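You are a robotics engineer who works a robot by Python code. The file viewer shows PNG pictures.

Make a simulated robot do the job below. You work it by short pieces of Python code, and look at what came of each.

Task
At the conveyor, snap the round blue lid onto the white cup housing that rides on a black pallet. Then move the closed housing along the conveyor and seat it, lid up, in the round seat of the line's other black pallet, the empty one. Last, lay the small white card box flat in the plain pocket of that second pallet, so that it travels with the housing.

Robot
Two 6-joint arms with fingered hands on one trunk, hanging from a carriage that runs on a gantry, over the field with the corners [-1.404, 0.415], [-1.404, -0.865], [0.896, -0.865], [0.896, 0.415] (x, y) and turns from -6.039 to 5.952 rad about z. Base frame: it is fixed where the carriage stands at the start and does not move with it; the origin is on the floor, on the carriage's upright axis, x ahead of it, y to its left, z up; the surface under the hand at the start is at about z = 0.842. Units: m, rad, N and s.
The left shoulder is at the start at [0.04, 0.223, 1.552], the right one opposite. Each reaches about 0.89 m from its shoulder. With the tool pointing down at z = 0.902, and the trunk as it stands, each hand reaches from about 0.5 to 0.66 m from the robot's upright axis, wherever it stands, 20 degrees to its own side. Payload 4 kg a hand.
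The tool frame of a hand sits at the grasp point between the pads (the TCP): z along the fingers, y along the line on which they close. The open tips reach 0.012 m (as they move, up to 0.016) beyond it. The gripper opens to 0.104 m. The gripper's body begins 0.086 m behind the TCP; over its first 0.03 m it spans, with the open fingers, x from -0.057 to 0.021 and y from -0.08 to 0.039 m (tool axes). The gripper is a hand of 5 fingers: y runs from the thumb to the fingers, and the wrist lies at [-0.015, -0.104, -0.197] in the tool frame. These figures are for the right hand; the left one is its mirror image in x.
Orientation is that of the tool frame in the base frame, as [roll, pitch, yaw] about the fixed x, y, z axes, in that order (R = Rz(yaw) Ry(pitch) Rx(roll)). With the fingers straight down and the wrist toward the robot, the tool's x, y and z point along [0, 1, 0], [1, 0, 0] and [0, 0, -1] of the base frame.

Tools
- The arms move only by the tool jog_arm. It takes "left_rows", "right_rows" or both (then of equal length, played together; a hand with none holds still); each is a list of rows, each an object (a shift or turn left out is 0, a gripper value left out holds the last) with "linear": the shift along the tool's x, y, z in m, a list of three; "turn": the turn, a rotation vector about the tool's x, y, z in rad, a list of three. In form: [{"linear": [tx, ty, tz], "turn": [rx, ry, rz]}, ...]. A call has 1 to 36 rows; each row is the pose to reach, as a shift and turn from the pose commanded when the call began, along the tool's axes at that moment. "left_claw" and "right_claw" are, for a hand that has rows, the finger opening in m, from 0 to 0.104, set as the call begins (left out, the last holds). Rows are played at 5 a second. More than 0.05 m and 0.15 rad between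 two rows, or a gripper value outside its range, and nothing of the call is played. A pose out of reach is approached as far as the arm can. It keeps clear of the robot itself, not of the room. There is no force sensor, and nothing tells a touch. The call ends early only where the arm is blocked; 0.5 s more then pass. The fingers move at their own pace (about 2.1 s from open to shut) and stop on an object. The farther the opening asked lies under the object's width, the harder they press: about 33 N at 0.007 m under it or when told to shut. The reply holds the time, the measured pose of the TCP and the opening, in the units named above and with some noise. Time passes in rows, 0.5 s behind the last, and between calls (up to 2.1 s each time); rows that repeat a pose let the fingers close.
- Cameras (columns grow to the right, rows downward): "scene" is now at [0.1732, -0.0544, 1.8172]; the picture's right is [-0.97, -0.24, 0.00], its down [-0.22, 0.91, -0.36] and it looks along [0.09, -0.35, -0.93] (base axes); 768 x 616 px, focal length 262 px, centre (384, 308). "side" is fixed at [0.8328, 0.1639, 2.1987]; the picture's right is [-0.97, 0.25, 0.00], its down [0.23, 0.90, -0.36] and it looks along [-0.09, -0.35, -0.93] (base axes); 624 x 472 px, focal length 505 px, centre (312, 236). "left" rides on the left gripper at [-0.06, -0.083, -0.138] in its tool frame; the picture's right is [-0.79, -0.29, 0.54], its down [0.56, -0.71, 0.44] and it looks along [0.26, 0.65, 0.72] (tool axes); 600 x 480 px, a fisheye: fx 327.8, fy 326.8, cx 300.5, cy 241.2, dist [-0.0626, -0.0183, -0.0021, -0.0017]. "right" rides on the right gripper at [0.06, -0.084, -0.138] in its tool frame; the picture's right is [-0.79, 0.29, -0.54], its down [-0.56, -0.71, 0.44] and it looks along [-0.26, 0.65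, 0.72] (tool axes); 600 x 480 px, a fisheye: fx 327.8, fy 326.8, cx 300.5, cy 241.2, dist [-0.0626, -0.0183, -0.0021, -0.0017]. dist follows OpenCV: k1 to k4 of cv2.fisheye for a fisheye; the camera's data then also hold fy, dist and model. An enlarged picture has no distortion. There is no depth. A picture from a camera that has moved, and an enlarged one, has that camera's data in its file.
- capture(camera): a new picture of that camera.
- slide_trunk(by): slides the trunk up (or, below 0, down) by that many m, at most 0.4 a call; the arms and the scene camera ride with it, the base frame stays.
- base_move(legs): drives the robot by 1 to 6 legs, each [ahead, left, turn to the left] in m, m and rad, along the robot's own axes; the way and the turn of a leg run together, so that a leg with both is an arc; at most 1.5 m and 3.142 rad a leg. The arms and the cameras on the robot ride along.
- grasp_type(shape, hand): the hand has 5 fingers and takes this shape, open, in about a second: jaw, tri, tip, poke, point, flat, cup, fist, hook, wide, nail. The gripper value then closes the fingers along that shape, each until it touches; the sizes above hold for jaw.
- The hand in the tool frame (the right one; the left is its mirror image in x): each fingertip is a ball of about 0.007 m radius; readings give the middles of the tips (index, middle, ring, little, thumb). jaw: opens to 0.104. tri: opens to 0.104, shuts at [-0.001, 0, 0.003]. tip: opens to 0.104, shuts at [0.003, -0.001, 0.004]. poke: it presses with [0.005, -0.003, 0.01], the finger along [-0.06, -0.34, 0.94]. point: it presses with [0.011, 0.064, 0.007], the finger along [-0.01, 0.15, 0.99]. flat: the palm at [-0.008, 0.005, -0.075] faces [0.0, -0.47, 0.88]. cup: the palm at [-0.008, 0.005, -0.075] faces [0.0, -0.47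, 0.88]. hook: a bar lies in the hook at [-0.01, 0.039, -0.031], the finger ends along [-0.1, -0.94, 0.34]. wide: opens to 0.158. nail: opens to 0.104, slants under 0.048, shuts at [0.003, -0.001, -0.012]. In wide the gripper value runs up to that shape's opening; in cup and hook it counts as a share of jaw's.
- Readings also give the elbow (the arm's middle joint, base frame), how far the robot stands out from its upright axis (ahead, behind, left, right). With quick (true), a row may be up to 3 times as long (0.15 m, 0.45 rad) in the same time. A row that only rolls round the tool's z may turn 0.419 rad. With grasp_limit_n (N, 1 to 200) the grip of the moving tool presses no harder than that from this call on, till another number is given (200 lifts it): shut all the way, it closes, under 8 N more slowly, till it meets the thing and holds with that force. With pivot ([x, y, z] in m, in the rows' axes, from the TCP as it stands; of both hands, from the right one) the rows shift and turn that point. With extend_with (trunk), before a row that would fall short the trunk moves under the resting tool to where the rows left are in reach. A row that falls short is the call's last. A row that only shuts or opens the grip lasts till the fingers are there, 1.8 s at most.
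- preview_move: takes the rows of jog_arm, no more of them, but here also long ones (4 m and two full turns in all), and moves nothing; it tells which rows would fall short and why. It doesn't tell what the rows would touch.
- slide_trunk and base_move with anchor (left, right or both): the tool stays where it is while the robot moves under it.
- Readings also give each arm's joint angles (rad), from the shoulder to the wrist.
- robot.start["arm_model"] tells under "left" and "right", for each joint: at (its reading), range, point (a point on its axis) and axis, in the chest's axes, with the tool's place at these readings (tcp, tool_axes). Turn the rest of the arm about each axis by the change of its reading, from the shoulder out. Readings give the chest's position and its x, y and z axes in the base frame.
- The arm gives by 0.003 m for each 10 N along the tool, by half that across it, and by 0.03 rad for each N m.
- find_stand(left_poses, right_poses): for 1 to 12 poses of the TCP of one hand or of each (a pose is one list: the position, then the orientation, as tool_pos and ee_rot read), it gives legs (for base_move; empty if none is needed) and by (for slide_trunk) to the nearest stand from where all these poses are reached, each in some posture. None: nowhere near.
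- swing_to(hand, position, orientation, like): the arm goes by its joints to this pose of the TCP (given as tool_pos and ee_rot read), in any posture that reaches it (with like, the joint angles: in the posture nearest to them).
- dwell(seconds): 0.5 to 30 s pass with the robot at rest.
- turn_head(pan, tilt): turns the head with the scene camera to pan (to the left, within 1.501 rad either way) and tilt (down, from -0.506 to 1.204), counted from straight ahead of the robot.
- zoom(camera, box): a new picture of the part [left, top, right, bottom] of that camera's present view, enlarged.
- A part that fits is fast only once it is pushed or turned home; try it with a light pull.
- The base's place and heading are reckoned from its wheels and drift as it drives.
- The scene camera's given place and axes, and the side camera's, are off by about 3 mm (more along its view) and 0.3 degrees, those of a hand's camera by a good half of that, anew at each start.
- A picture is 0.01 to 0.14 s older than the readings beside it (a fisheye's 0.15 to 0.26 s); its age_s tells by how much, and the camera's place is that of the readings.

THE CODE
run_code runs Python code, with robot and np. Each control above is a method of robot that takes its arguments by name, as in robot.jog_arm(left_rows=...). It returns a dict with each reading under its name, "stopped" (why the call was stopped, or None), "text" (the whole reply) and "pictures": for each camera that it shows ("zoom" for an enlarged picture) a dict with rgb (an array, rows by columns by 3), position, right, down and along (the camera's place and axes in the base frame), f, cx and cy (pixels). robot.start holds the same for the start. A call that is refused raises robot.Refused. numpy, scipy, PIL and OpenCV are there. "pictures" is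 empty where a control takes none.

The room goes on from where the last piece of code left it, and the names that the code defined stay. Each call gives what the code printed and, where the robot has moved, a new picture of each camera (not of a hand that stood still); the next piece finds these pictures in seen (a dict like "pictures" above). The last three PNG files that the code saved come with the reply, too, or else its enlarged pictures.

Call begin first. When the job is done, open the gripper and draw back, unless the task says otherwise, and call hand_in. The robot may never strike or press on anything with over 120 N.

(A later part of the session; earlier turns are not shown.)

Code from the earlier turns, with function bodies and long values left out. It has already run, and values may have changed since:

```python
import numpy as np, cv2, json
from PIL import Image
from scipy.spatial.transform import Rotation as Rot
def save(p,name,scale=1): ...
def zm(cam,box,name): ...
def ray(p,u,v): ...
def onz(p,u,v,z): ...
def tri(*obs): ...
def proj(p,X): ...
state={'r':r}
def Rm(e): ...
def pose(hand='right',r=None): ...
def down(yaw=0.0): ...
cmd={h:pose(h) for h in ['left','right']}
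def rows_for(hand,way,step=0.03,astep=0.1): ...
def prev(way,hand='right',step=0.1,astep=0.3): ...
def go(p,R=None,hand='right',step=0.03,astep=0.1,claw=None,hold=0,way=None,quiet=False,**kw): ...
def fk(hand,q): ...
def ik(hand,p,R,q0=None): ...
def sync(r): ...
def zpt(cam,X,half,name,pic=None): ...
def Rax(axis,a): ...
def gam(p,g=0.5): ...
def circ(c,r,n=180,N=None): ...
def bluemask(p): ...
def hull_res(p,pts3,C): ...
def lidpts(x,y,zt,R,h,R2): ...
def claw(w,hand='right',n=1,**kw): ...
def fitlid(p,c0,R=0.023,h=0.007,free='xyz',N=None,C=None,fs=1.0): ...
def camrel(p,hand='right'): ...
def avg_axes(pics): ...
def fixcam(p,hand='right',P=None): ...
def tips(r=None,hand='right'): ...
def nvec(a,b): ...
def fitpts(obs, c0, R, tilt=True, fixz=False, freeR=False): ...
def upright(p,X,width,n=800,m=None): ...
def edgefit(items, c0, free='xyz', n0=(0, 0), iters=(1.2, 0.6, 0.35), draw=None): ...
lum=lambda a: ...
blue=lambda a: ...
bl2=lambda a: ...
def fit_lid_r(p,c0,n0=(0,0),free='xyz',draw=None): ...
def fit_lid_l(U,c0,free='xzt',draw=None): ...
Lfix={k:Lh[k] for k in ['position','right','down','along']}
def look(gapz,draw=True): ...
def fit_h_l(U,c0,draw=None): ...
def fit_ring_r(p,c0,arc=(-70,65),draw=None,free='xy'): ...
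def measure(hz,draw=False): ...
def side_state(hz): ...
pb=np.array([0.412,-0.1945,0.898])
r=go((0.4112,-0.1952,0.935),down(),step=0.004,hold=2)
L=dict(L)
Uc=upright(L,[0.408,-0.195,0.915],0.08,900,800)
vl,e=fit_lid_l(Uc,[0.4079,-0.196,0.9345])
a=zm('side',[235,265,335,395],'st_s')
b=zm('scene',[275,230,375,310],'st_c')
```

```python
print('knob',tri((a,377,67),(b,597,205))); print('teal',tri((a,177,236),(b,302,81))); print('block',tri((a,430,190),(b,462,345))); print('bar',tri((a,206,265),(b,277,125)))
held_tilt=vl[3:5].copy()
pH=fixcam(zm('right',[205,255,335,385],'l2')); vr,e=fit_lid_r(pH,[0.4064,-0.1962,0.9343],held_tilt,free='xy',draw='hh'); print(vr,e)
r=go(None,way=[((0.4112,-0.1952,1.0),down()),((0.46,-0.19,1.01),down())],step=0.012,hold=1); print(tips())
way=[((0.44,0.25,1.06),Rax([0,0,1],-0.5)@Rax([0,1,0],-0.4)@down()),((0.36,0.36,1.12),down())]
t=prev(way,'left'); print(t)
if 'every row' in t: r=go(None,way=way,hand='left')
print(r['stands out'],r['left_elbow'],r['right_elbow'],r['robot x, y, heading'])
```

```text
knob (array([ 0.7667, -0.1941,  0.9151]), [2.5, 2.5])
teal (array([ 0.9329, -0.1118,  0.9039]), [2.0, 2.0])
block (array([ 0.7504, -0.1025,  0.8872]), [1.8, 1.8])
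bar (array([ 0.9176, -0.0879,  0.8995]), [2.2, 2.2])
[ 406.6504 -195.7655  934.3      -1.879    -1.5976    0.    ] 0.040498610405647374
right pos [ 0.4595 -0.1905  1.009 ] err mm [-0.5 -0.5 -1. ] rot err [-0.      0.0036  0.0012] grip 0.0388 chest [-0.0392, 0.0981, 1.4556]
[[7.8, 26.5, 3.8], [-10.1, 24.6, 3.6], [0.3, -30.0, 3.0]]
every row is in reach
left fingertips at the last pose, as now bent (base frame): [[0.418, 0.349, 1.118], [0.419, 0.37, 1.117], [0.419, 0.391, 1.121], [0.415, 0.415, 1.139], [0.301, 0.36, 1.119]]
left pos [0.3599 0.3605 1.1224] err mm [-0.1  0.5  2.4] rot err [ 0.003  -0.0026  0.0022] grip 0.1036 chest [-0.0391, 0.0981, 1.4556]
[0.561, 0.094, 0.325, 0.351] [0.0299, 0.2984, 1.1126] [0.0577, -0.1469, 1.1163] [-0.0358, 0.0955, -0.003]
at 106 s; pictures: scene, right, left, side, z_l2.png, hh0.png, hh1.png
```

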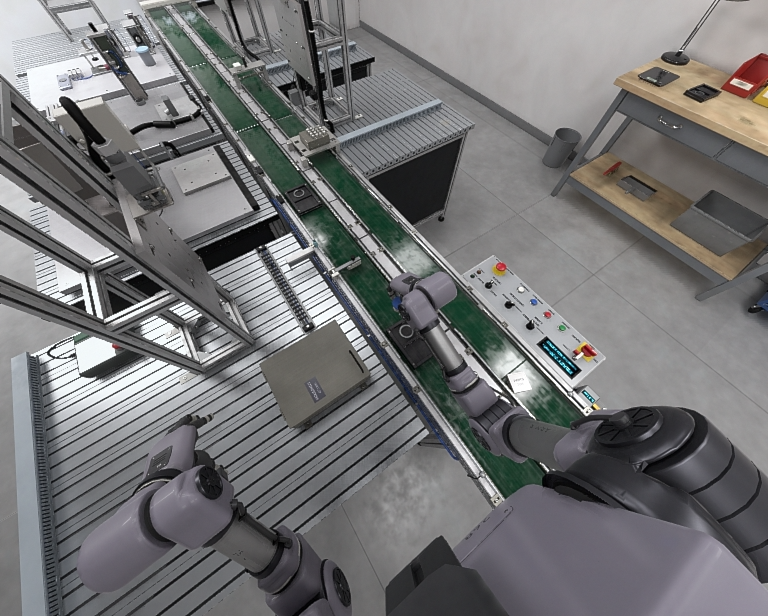

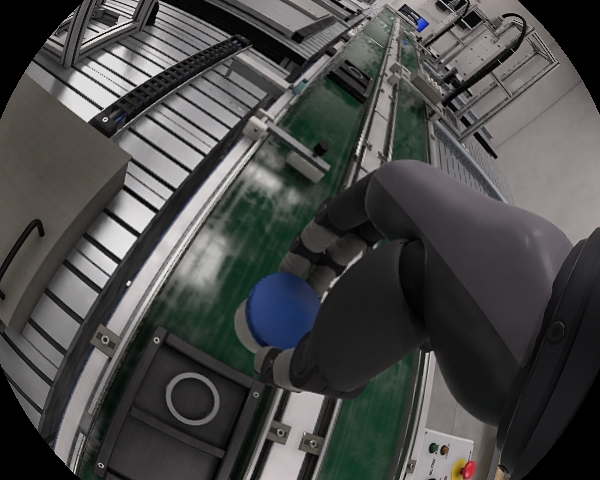

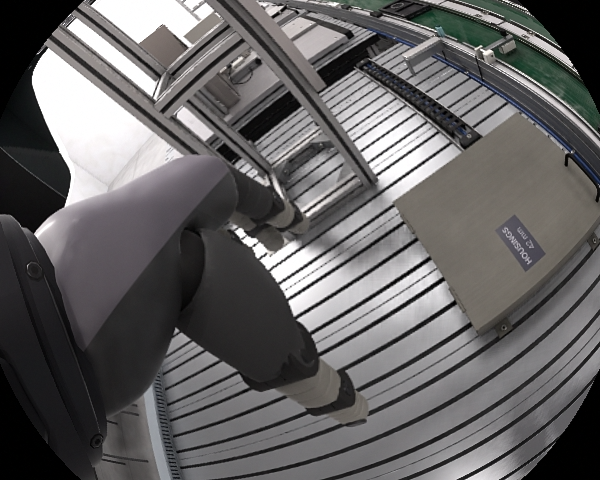

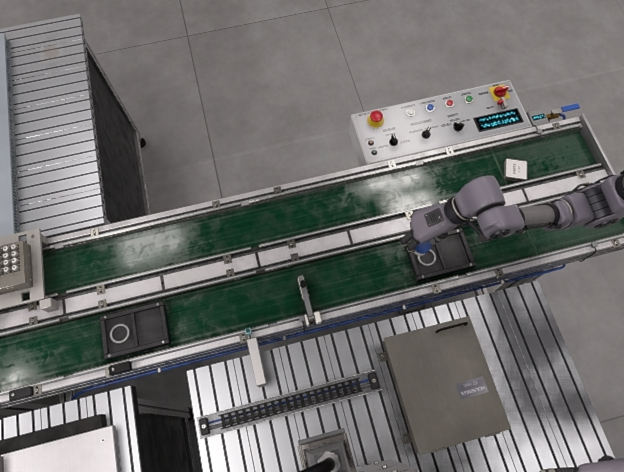

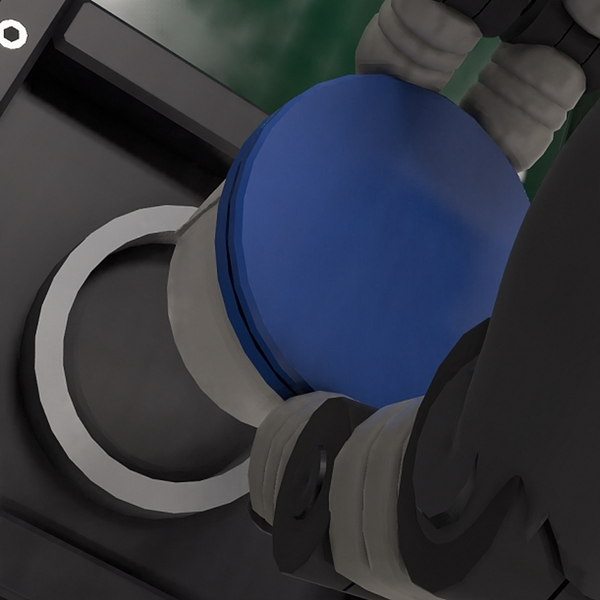

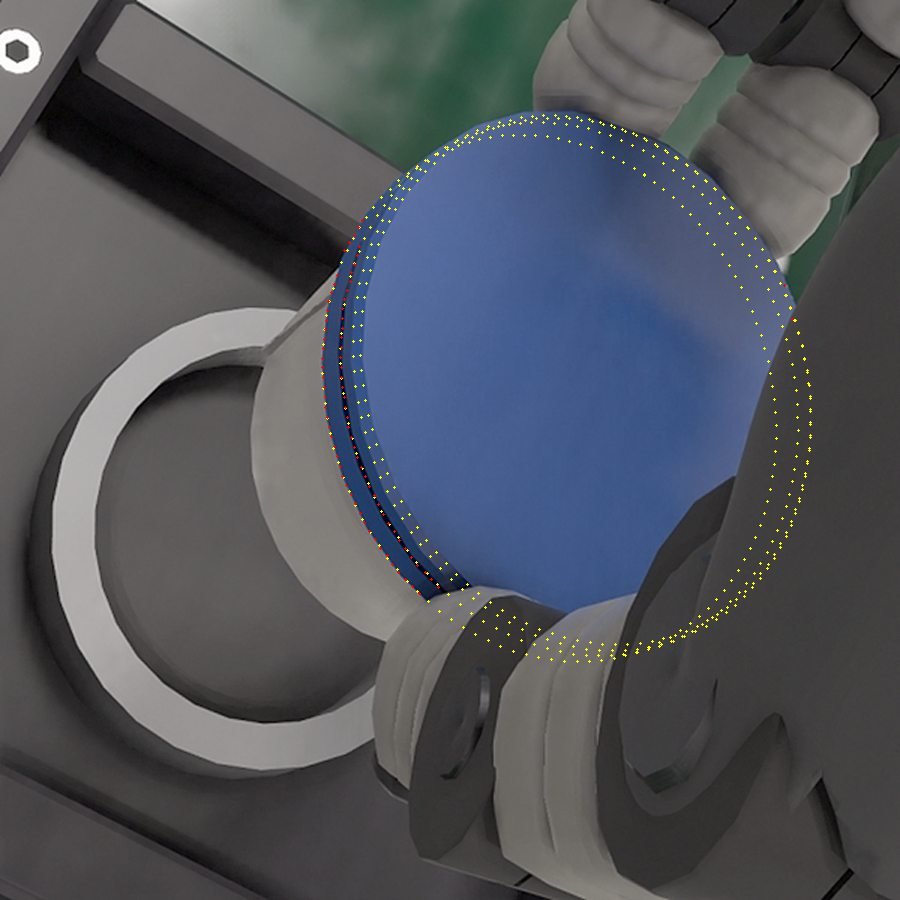

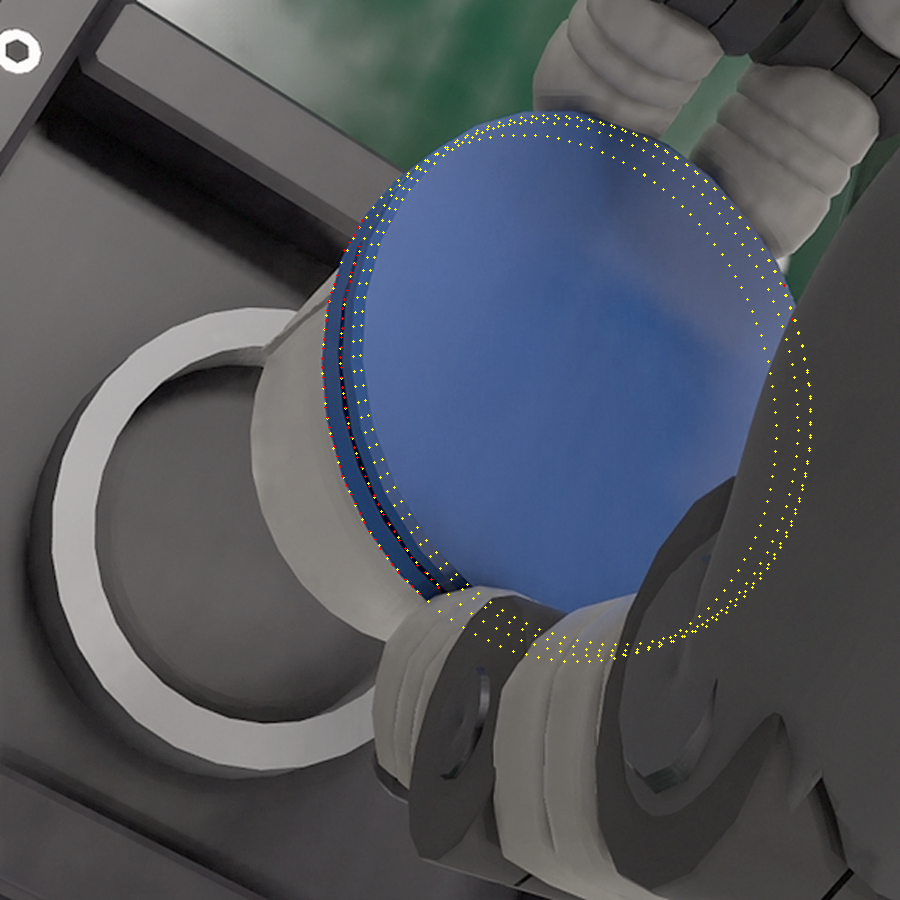

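```python
T_lid=down().T@np.array([-0.00455,-0.00057,-0.0007]); N_lid=down().T@nvec(-0.019,-0.018)
th=0.3
r=robot.base_move(legs=[[-0.288*th,-0.5*th,th]]); sync(r)
def st(r): print(r['stopped'],'base',r['robot x, y, heading'],'chest',r['chest position'],r['chest axes'][0],'R',r['right_tool_pos'],r['right_ee_rot'],r['right_grip_width'],'L',r['left_tool_pos'])
st(r)
```

```text
None base [-0.1042, -0.0603, 0.295] chest [-0.1022, -0.0637, 1.4556] [0.9561, 0.293, -0.0001] R [0.4589, -0.1925, 1.0087] [-3.138, 0.0, 1.869] 0.0387 L [0.2037, 0.3034, 1.1224]
at 108 s; pictures: scene, right, left, side
```

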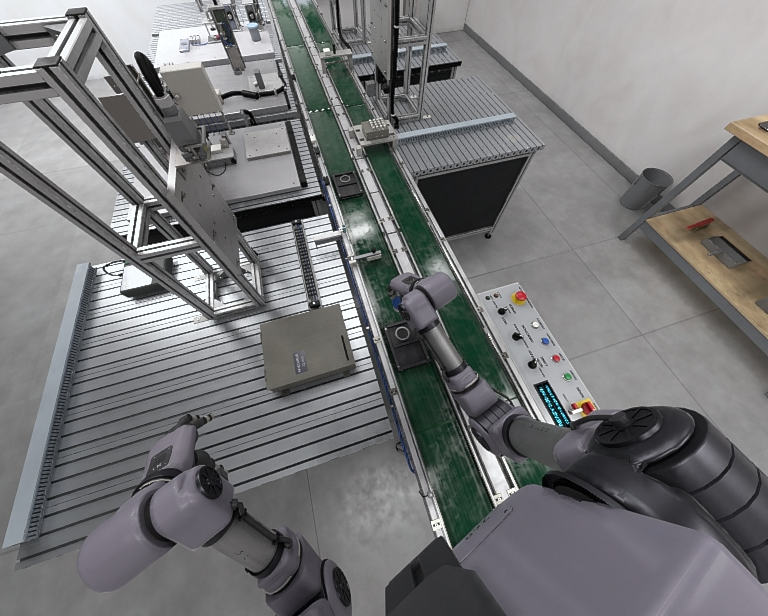

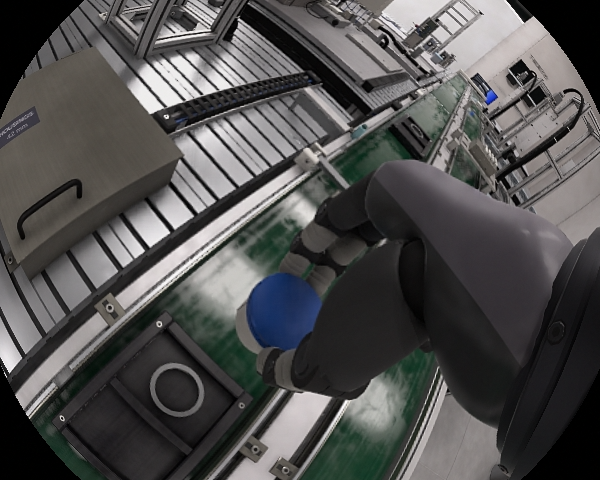

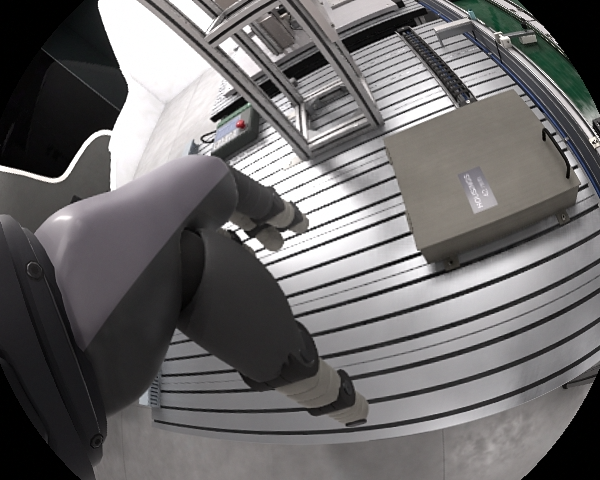

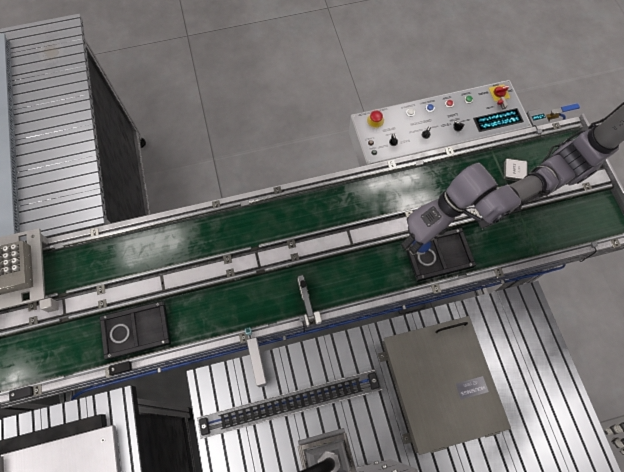

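```python
def chest(r=None):
    r=r or state['r']; return np.array(r['chest position']),np.array(r['chest axes']).T
def rel2abs(p,R=None):
    c,A=chest(); P=c*[1,1,0]+A@np.array(p); return P if R is None else (P,A@R)
def ikabs(hand,P,R):
    c,A=chest(); q,e=ik(hand,A.T@(np.array(P)-c),A.T@R,state['r'][hand+'_joint angles']); return q,e,fk(hand,q)[2]@A.T+c
for yaw in [-1.6,-1.9,-2.2]:
    for pr_ in [(0.38,0.2,1.1),(0.33,0.2,1.1),(0.38,0.28,1.1)]:
        P,R=rel2abs(pr_,Rax([0,0,1],yaw)@Rax([0,1,0],-0.6)@down())
        q,e,pts=ikabs('left',P,R); pc=fixcam(seen['left'],'left',(P,R))
        print(yaw,pr_,q.round(2),round(e,3),proj(pc,rel2abs((0,0,1.05)))[0].round())
```

```text
-1.6 (0.38, 0.2, 1.1) [ 0.04  0.64  0.    1.94  1.88 -1.5  -1.19] 0.0 [549.  92.]
-1.6 (0.33, 0.2, 1.1) [-0.14  0.79  0.    2.08  1.98 -1.33 -1.24] 0.0 [533. 105.]
-1.6 (0.38, 0.28, 1.1) [ 0.04  0.84  0.    1.76  2.09 -1.52 -1.37] 0.0 [521.  94.]
-1.9 (0.38, 0.2, 1.1) [ 0.23  0.49  0.    1.76  1.86 -1.9  -1.25] 0.0 [488. 114.]
-1.9 (0.33, 0.2, 1.1) [ 0.07  0.6   0.    1.93  1.94 -1.79 -1.26] 0.0 [472. 128.]
-1.9 (0.38, 0.28, 1.1) [ 0.25  0.66  0.    1.6   1.99 -1.95 -1.39] 0.0 [459. 121.]
-2.2 (0.38, 0.2, 1.1) [ 0.25  0.46  0.    1.76  1.89 -2.01 -1.32] 0.038 [426. 144.]
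-2.2 (0.33, 0.2, 1.1) [ 0.15  0.51  0.    1.88  1.95 -2.01 -1.3 ] 0.024 [412. 159.]
-2.2 (0.38, 0.28, 1.1) [ 0.24  0.66  0.    1.67  1.99 -2.01 -1.45] 0.043 [396. 156.]
at 108 s; pictures: none, as the robot has not moved
```

```python
Lpark=cmd['left']
way=[rel2abs((0.42,0.25,1.1),Rax([0,0,1],-0.8)@Rax([0,1,0],-0.4)@down()),rel2abs((0.38,0.22,1.1),Rax([0,0,1],-1.85)@Rax([0,1,0],-0.6)@down())]
t=prev(way,'left'); print(t)
if 'every row' in t:
    r=go(None,way=way,hand='left',hold=1)
    pl=robot.capture(camera='left')['pictures']['left']
    Ut=upright(pl,rel2abs((0,0,1.1)),0.8,800,800); save(Ut,'u1.png')
```

```text
every row is in reach
left fingertips at the last pose, as now bent (base frame): [[0.186, 0.21, 1.13], [0.207, 0.209, 1.129], [0.228, 0.212, 1.133], [0.252, 0.226, 1.145], [0.196, 0.308, 1.064]]
left pos [0.197  0.2595 1.0999] err mm [ 0.232  1.298 -0.018] rot err [ 0.0006 -0.0021 -0.0042] grip 0.1036 chest [-0.1024, -0.0641, 1.4556]
at 113 s; pictures: scene, left, side, u1.png
```

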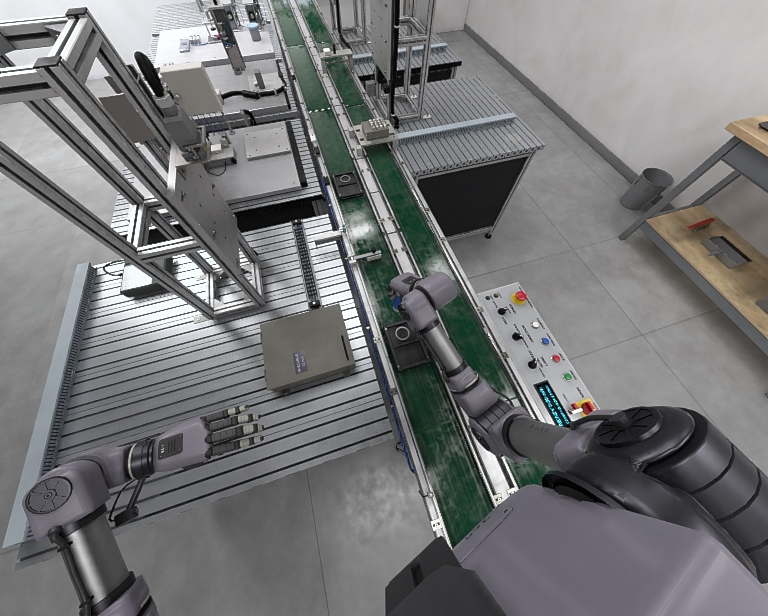

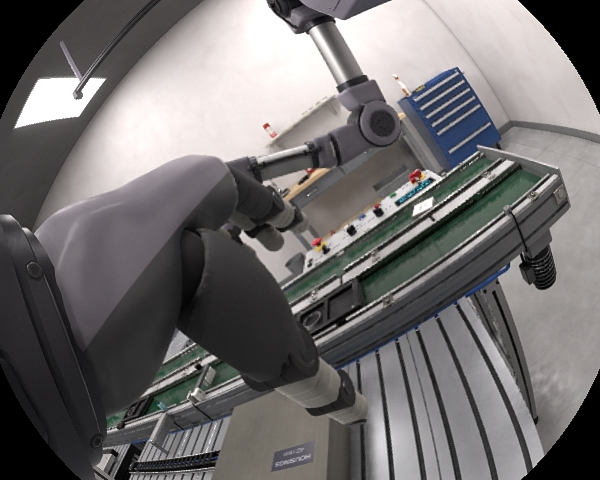

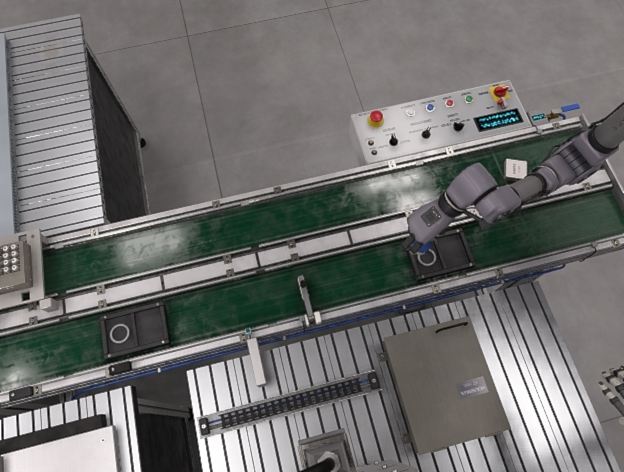

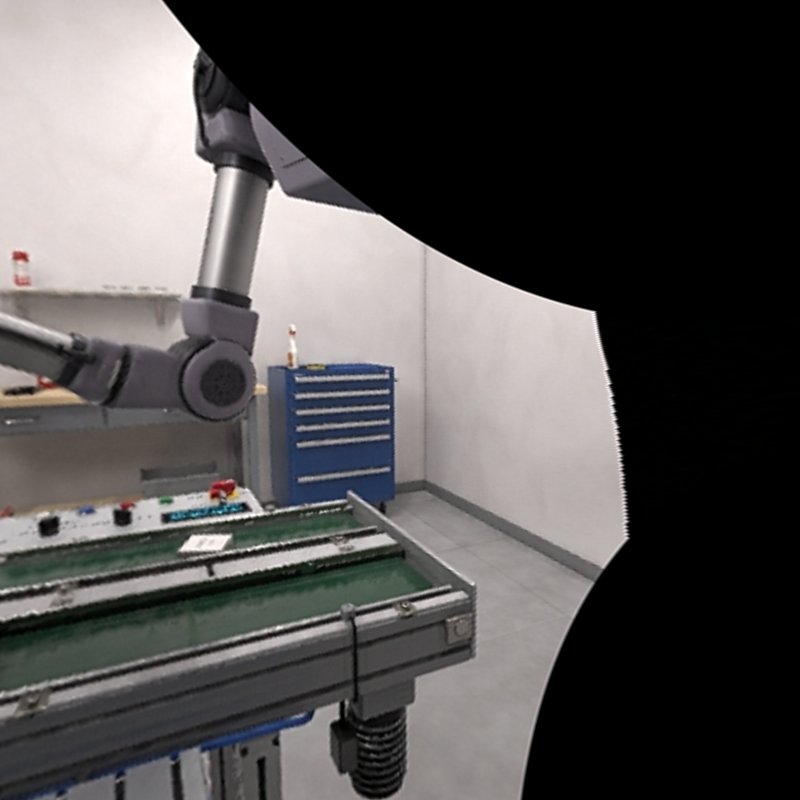

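```python
r=go(None,way=[way[0],rel2abs((0.40,0.26,1.12),down())],hand='left')
th=1.22-0.297
r=robot.base_move(legs=[[-0.288*th,-0.5*th,th]]); sync(r); st(r); print(r['stands out'])
```

```text
left pos [0.2026 0.3036 1.1191] err mm [-1.202  1.74  -0.86 ] rot err [0.0005 0.0017 0.0023] grip 0.1036 chest [-0.1026, -0.0638, 1.4556]
None base [0.0229, -0.5639, 1.219] chest [0.023, -0.5637, 1.4539] [0.3464, 0.9381, -0.0001] R [0.4671, -0.1964, 1.0094] [-3.138, -0.002, 2.789] 0.0387 L [-0.0818, -0.0982, 1.1191]
[0.561, 0.094, 0.322, 0.351]
at 120 s; pictures: scene, right, left, side
```

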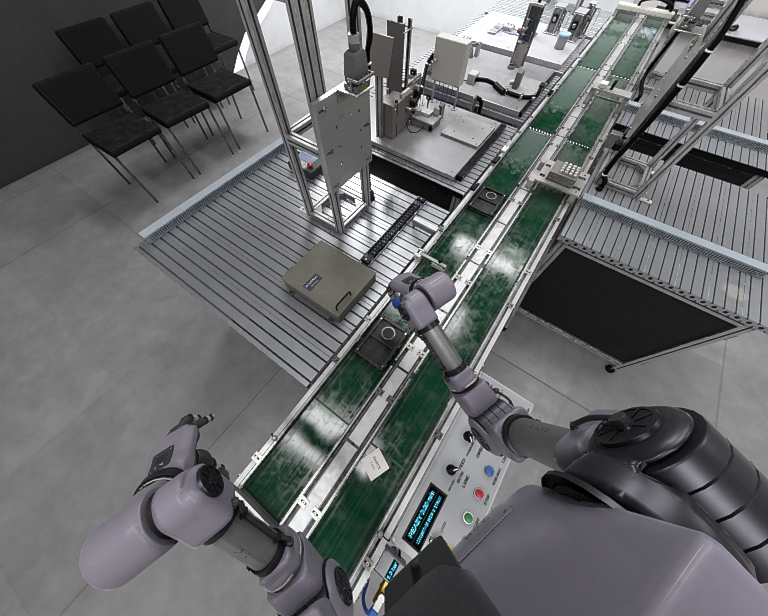

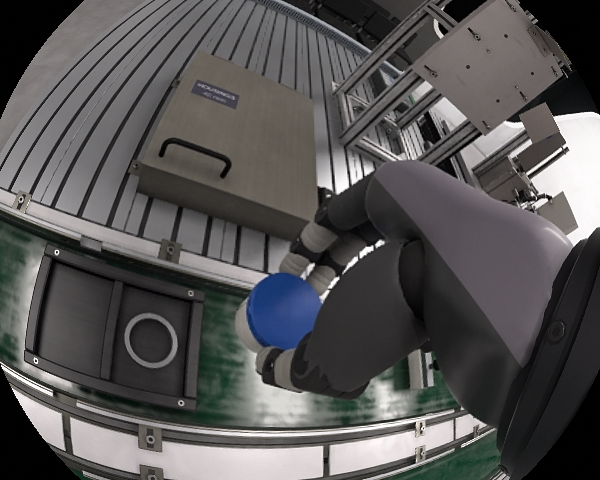

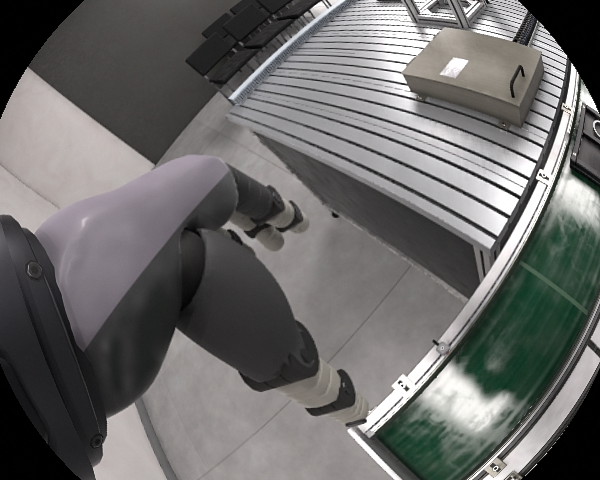

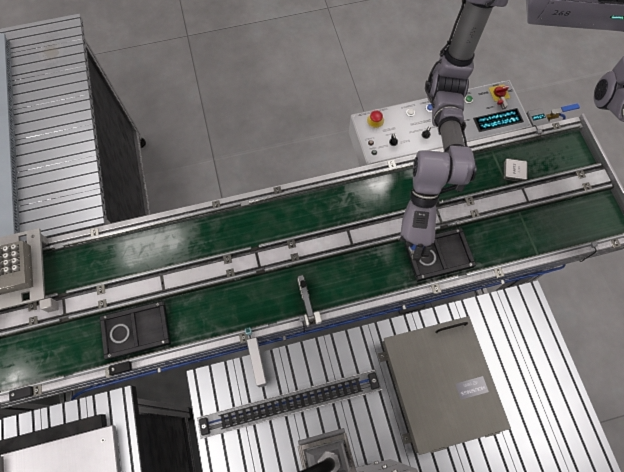

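```python
def drive(dx,dy,th=0):
    c,A=chest(); d=A.T@np.array([dx,dy,0]); r=robot.base_move(legs=[[float(d[0]),float(d[1]),th]]); sync(r); st(r); return r
r=drive(0.78,0.0)
```

```text
None base [0.7983, -0.5661, 1.205] chest [0.7983, -0.5704, 1.454] [0.3511, 0.9363, -0.0001] R [1.2436, -0.2034, 1.0099] [-3.139, 0.0, 2.784] 0.0393 L [0.694, -0.1041, 1.1197]
at 125 s; pictures: scene, right, left, side
```

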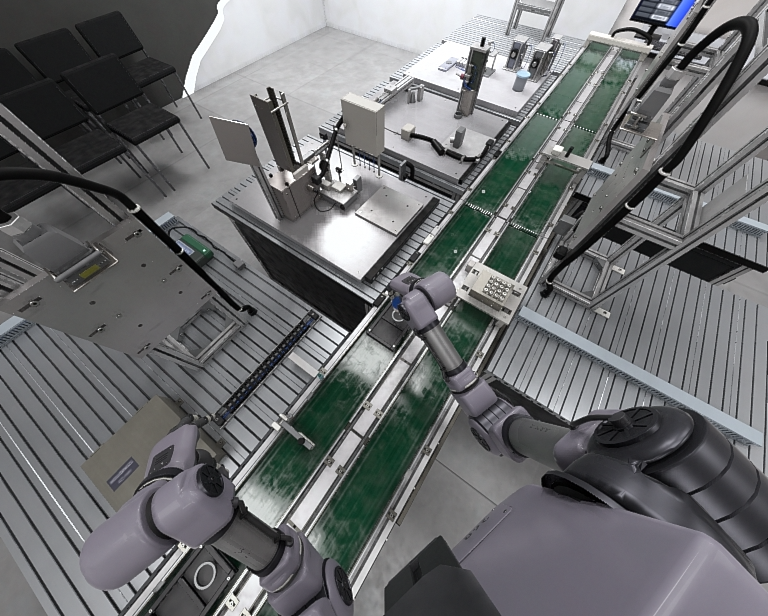

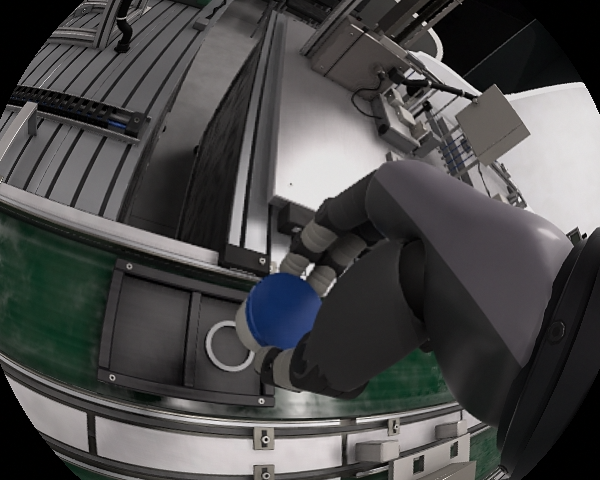

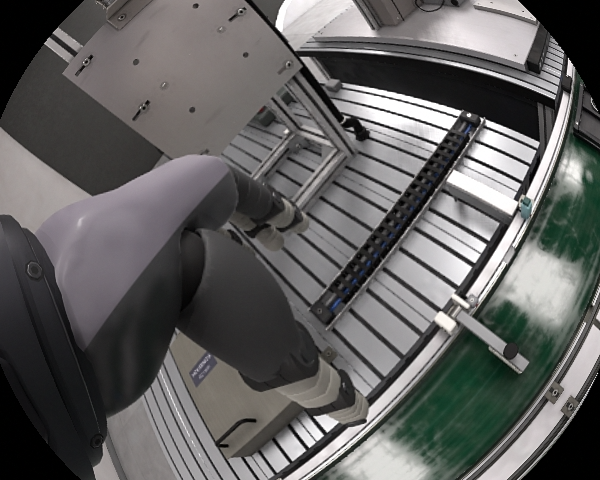

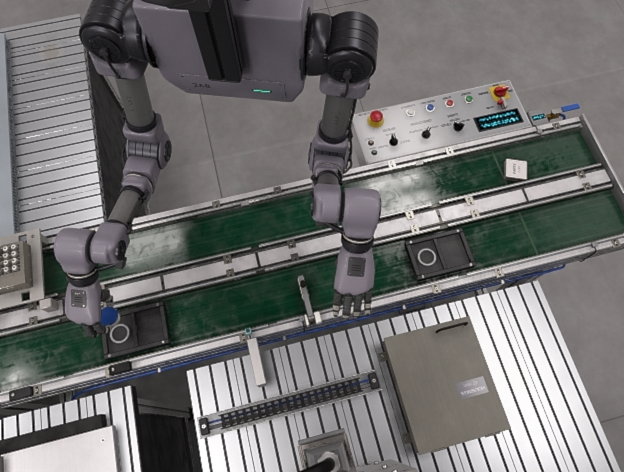

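```python
c,A=chest(); hd=np.arctan2(A[1,0],A[0,0]); print(hd)
cmd['right']=(cmd['right'][0],down(hd)); cmd['left']=(cmd['left'][0],down(hd))
p0=fixcam(seen['right']); RING=onz(p0,232,346,0.863); print('ring',RING)
r=go(RING*[1,1,0]+[0,0,0.955]+A@np.array([0.04,-0.035,0]),down(hd),step=0.01,hold=2)
pg=fixcam(zpt('right',RING,55,'ring2'))
for pr_ in [(0.50,0.08,1.0),(0.48,0.06,1.0),(0.46,0.08,1.01)]:
    P,R=rel2abs(pr_,Rax([0,0,1],-0.9)@Rax([0,1,0],-0.8)@down()); q,e,pts=ikabs('left',P,R); pc=fixcam(seen['left'],'left',(P,R))
    print(P,q.round(2),round(e,3),'cam',pc['position'],proj(pc,RING)[0].round(),'wrist',pts[5],'elbow',pts[3])
```

```text
1.2120373610551478
ring [ 1.2663 -0.1967  0.863 ]
right pos [ 1.3141 -0.1723  0.9543] err mm [ 0.9785 -0.7169 -0.689 ] rot err [-0.0024  0.0009  0.0012] grip 0.0388 chest [0.7987, -0.5704, 1.454]
[ 0.8994 -0.0742  1.    ] [-0.03  0.06  0.    1.74  1.36 -0.93 -1.3 ] 0.0 cam [ 0.7667 -0.1803  1.0366] [510. 217.] wrist [ 0.6908 -0.1257  1.0625] elbow [ 0.5931 -0.4293  1.1096]
[ 0.9112 -0.0999  1.    ] [-0.09 -0.01  0.    1.8   1.3  -0.94 -1.3 ] 0.0 cam [ 0.7784 -0.2061  1.0366] [498. 227.] wrist [ 0.7025 -0.1514  1.0625] elbow [ 0.6063 -0.4555  1.1085]
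[ 0.8854 -0.1116  1.01  ] [-0.15  0.06  0.    1.89  1.34 -0.93 -1.26] 0.0 cam [ 0.7527 -0.2178  1.0466] [493. 231.] wrist [ 0.6768 -0.1631  1.0725] elbow [ 0.5773 -0.4675  1.1098]
at 127 s; pictures: scene, right, side, z_ring2.png
```

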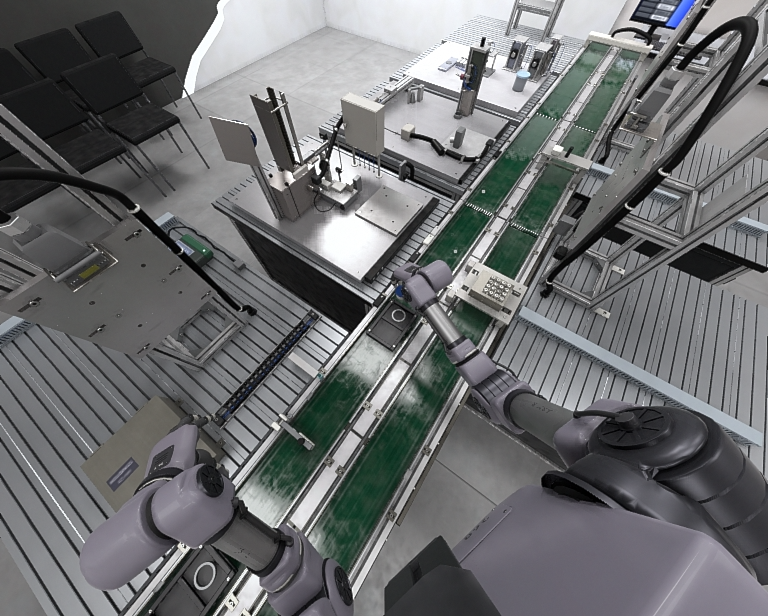

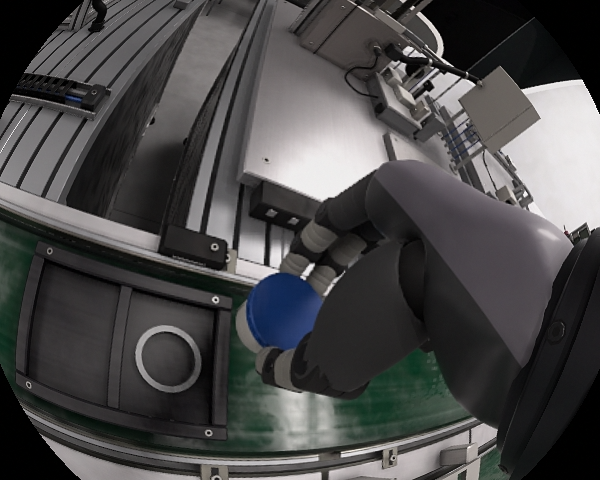

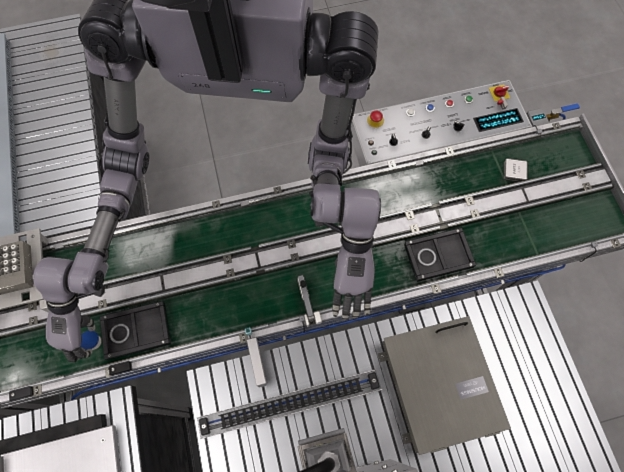

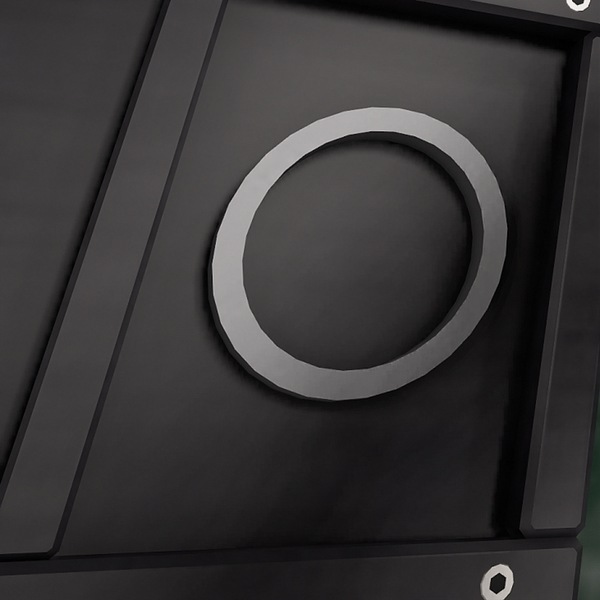

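```python
g,e=edgefit([(pg,lum,[(0.025,0.0,0,360,-1)])],RING,free='xyz',iters=(2.5,1.2,0.5,0.3)); print(g,e)
g,e=edgefit([(pg,lum,[(0.025,0.0,0,360,-1)])],RING,free='xy',iters=(2.5,1.2,0.5,0.3)); print(g,e)
RING=g[:3]/1e3
gi,e=edgefit([(pg,lum,[(0.0203,0.0,-100,100,1)])],RING,free='r',iters=(1.2,0.5,0.3)); print('inner',20.3+gi[5],e)
pfull=fixcam(robot.capture(camera='right')['pictures']['right'])
def topview(p,c,z,w,h,res=0.0002):
    n,m=int(w/res),int(h/res); xx,yy=np.meshgrid(c[0]+(np.arange(n)+0.5-n/2)*res,c[1]-(np.arange(m)+0.5-m/2)*res)
    uv=proj(p,np.c_[xx.ravel(),yy.ravel(),np.full(xx.size,z)]).reshape(m,n,2).astype(np.float32)-0.5
    img=cv2.remap(np.ascontiguousarray(p['rgb']),uv[...,0],uv[...,1],cv2.INTER_CUBIC)
    return img,(lambda u,v:np.array([c[0]+(u-n/2)*res,c[1]-(v-m/2)*res,z]))
img,f2=topview(pfull,RING-[0.035,0,0],0.867,0.2,0.15); save(gam(img,0.55),'u1.png')
way=[rel2abs((0.45,0.18,1.09),Rax([0,0,1],-0.5)@Rax([0,1,0],-0.4)@down()),rel2abs((0.49,0.05,1.01),Rax([0,0,1],-0.95)@Rax([0,1,0],-0.8)@down())]
t=prev(way,'left'); print(t)
if 'every row' in t: r=go(None,way=way,hand='left',hold=1)
```

```text
[1266.6263 -196.5197  863.0073    0.        0.        0.    ] 0.02523432466969701
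[1266.6277 -196.5191  863.        0.        0.        0.    ] 0.02468343039028688
inner 20.48448457886909 0.023486682745538834
every row is in reach
left fingertips at the last pose, as now bent (base frame): [[0.969, -0.094, 1.049], [0.965, -0.074, 1.049], [0.957, -0.054, 1.052], [0.935, -0.035, 1.061], [0.886, -0.105, 0.966]]
left pos [ 0.9247 -0.0941  1.009 ] err mm [ 0.675 -0.042 -1.005] rot err [-0.0016  0.002  -0.0008] grip 0.1036 chest [0.7987, -0.5703, 1.454]
at 130 s; pictures: scene, left, side, u1.png
```

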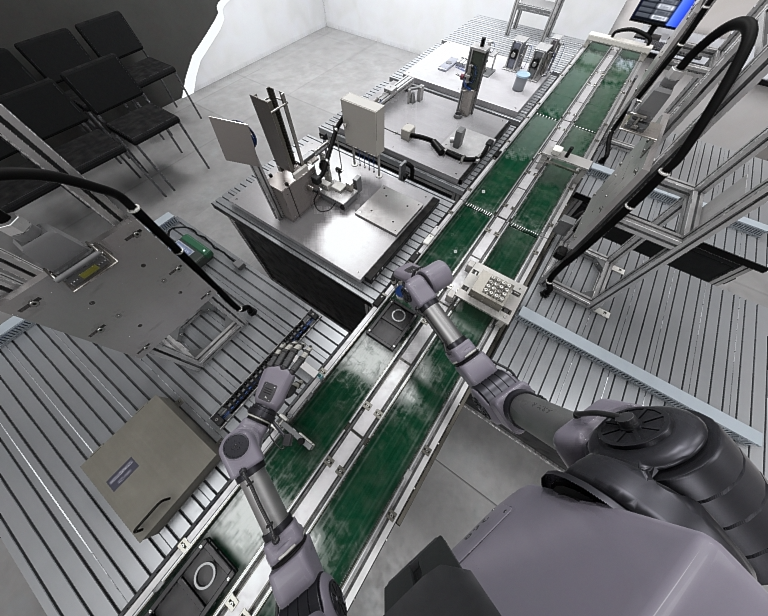

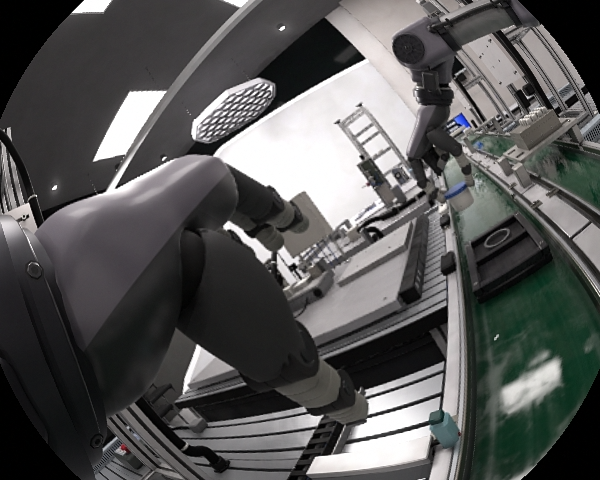

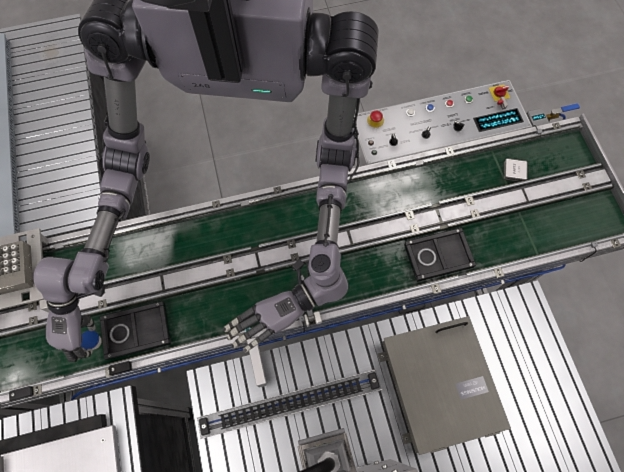

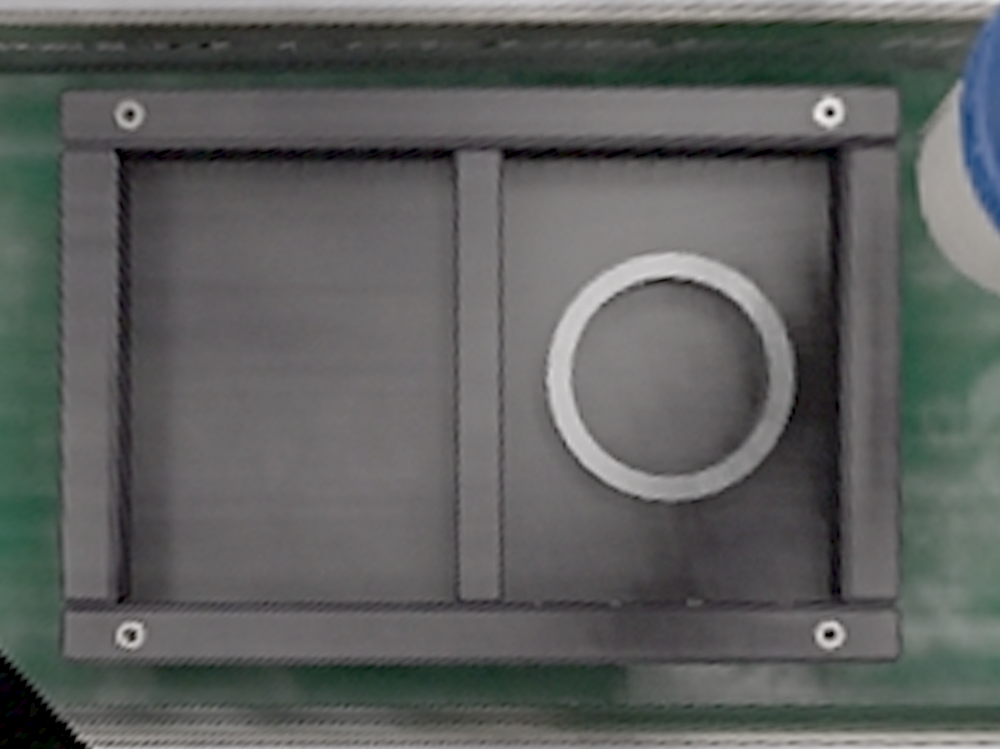

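```python
Rb=down(hd); n=Rb@N_lid; ax=np.cross(n,[0,0,1.]); Rp=Rot.from_rotvec(ax).as_matrix()@Rb
def tcp_for(c): return np.array(c)-Rp@T_lid
top=np.r_[RING[:2],0.8884]
r=go(None,way=[(tcp_for(top+[0,0,0.045]),Rp),(tcp_for(top+[0,0,0.012]),Rp)],step=0.006,hold=2)
def look2(name='u1.png'):
    L=zpt('left',top+[0,0,-0.008],24,'Lh'); U=upright(L,top+[0,0,-0.008],0.085,900,800); save(gam(U,0.7),name)
    pR=fixcam(zm('right',[205,255,335,385],'l2')); return U,pR
U,pR=look2()
c_l=cmd['right'][0]+Rp@T_lid
vr,e=fit_lid_r(pR,c_l,free='xy'); g,e2=fit_ring_r(pR,RING,draw='rg'); print('lid',vr,e,'ring',g,e2,'diff',vr[:2]-g[:2])
save(gam(U,0.7),'u1.png')
```

```text
right pos [ 1.2679 -0.1934  0.8998] err mm [ 0.215  -1.3571 -1.2031] rot err [-0.0016  0.0059  0.0019] grip 0.0388 chest [0.7987, -0.5704, 1.454]
lid [1266.6867 -196.119   900.4       0.        0.        0.    ] 0.043592716598752426 ring [1266.4775 -197.6592  863.        0.        0.        0.    ] 0.03627440215207407 diff [0.2092 1.5402]
at 134 s; pictures: scene, right, side, z_l2.png, rg0.png, u1.png
```

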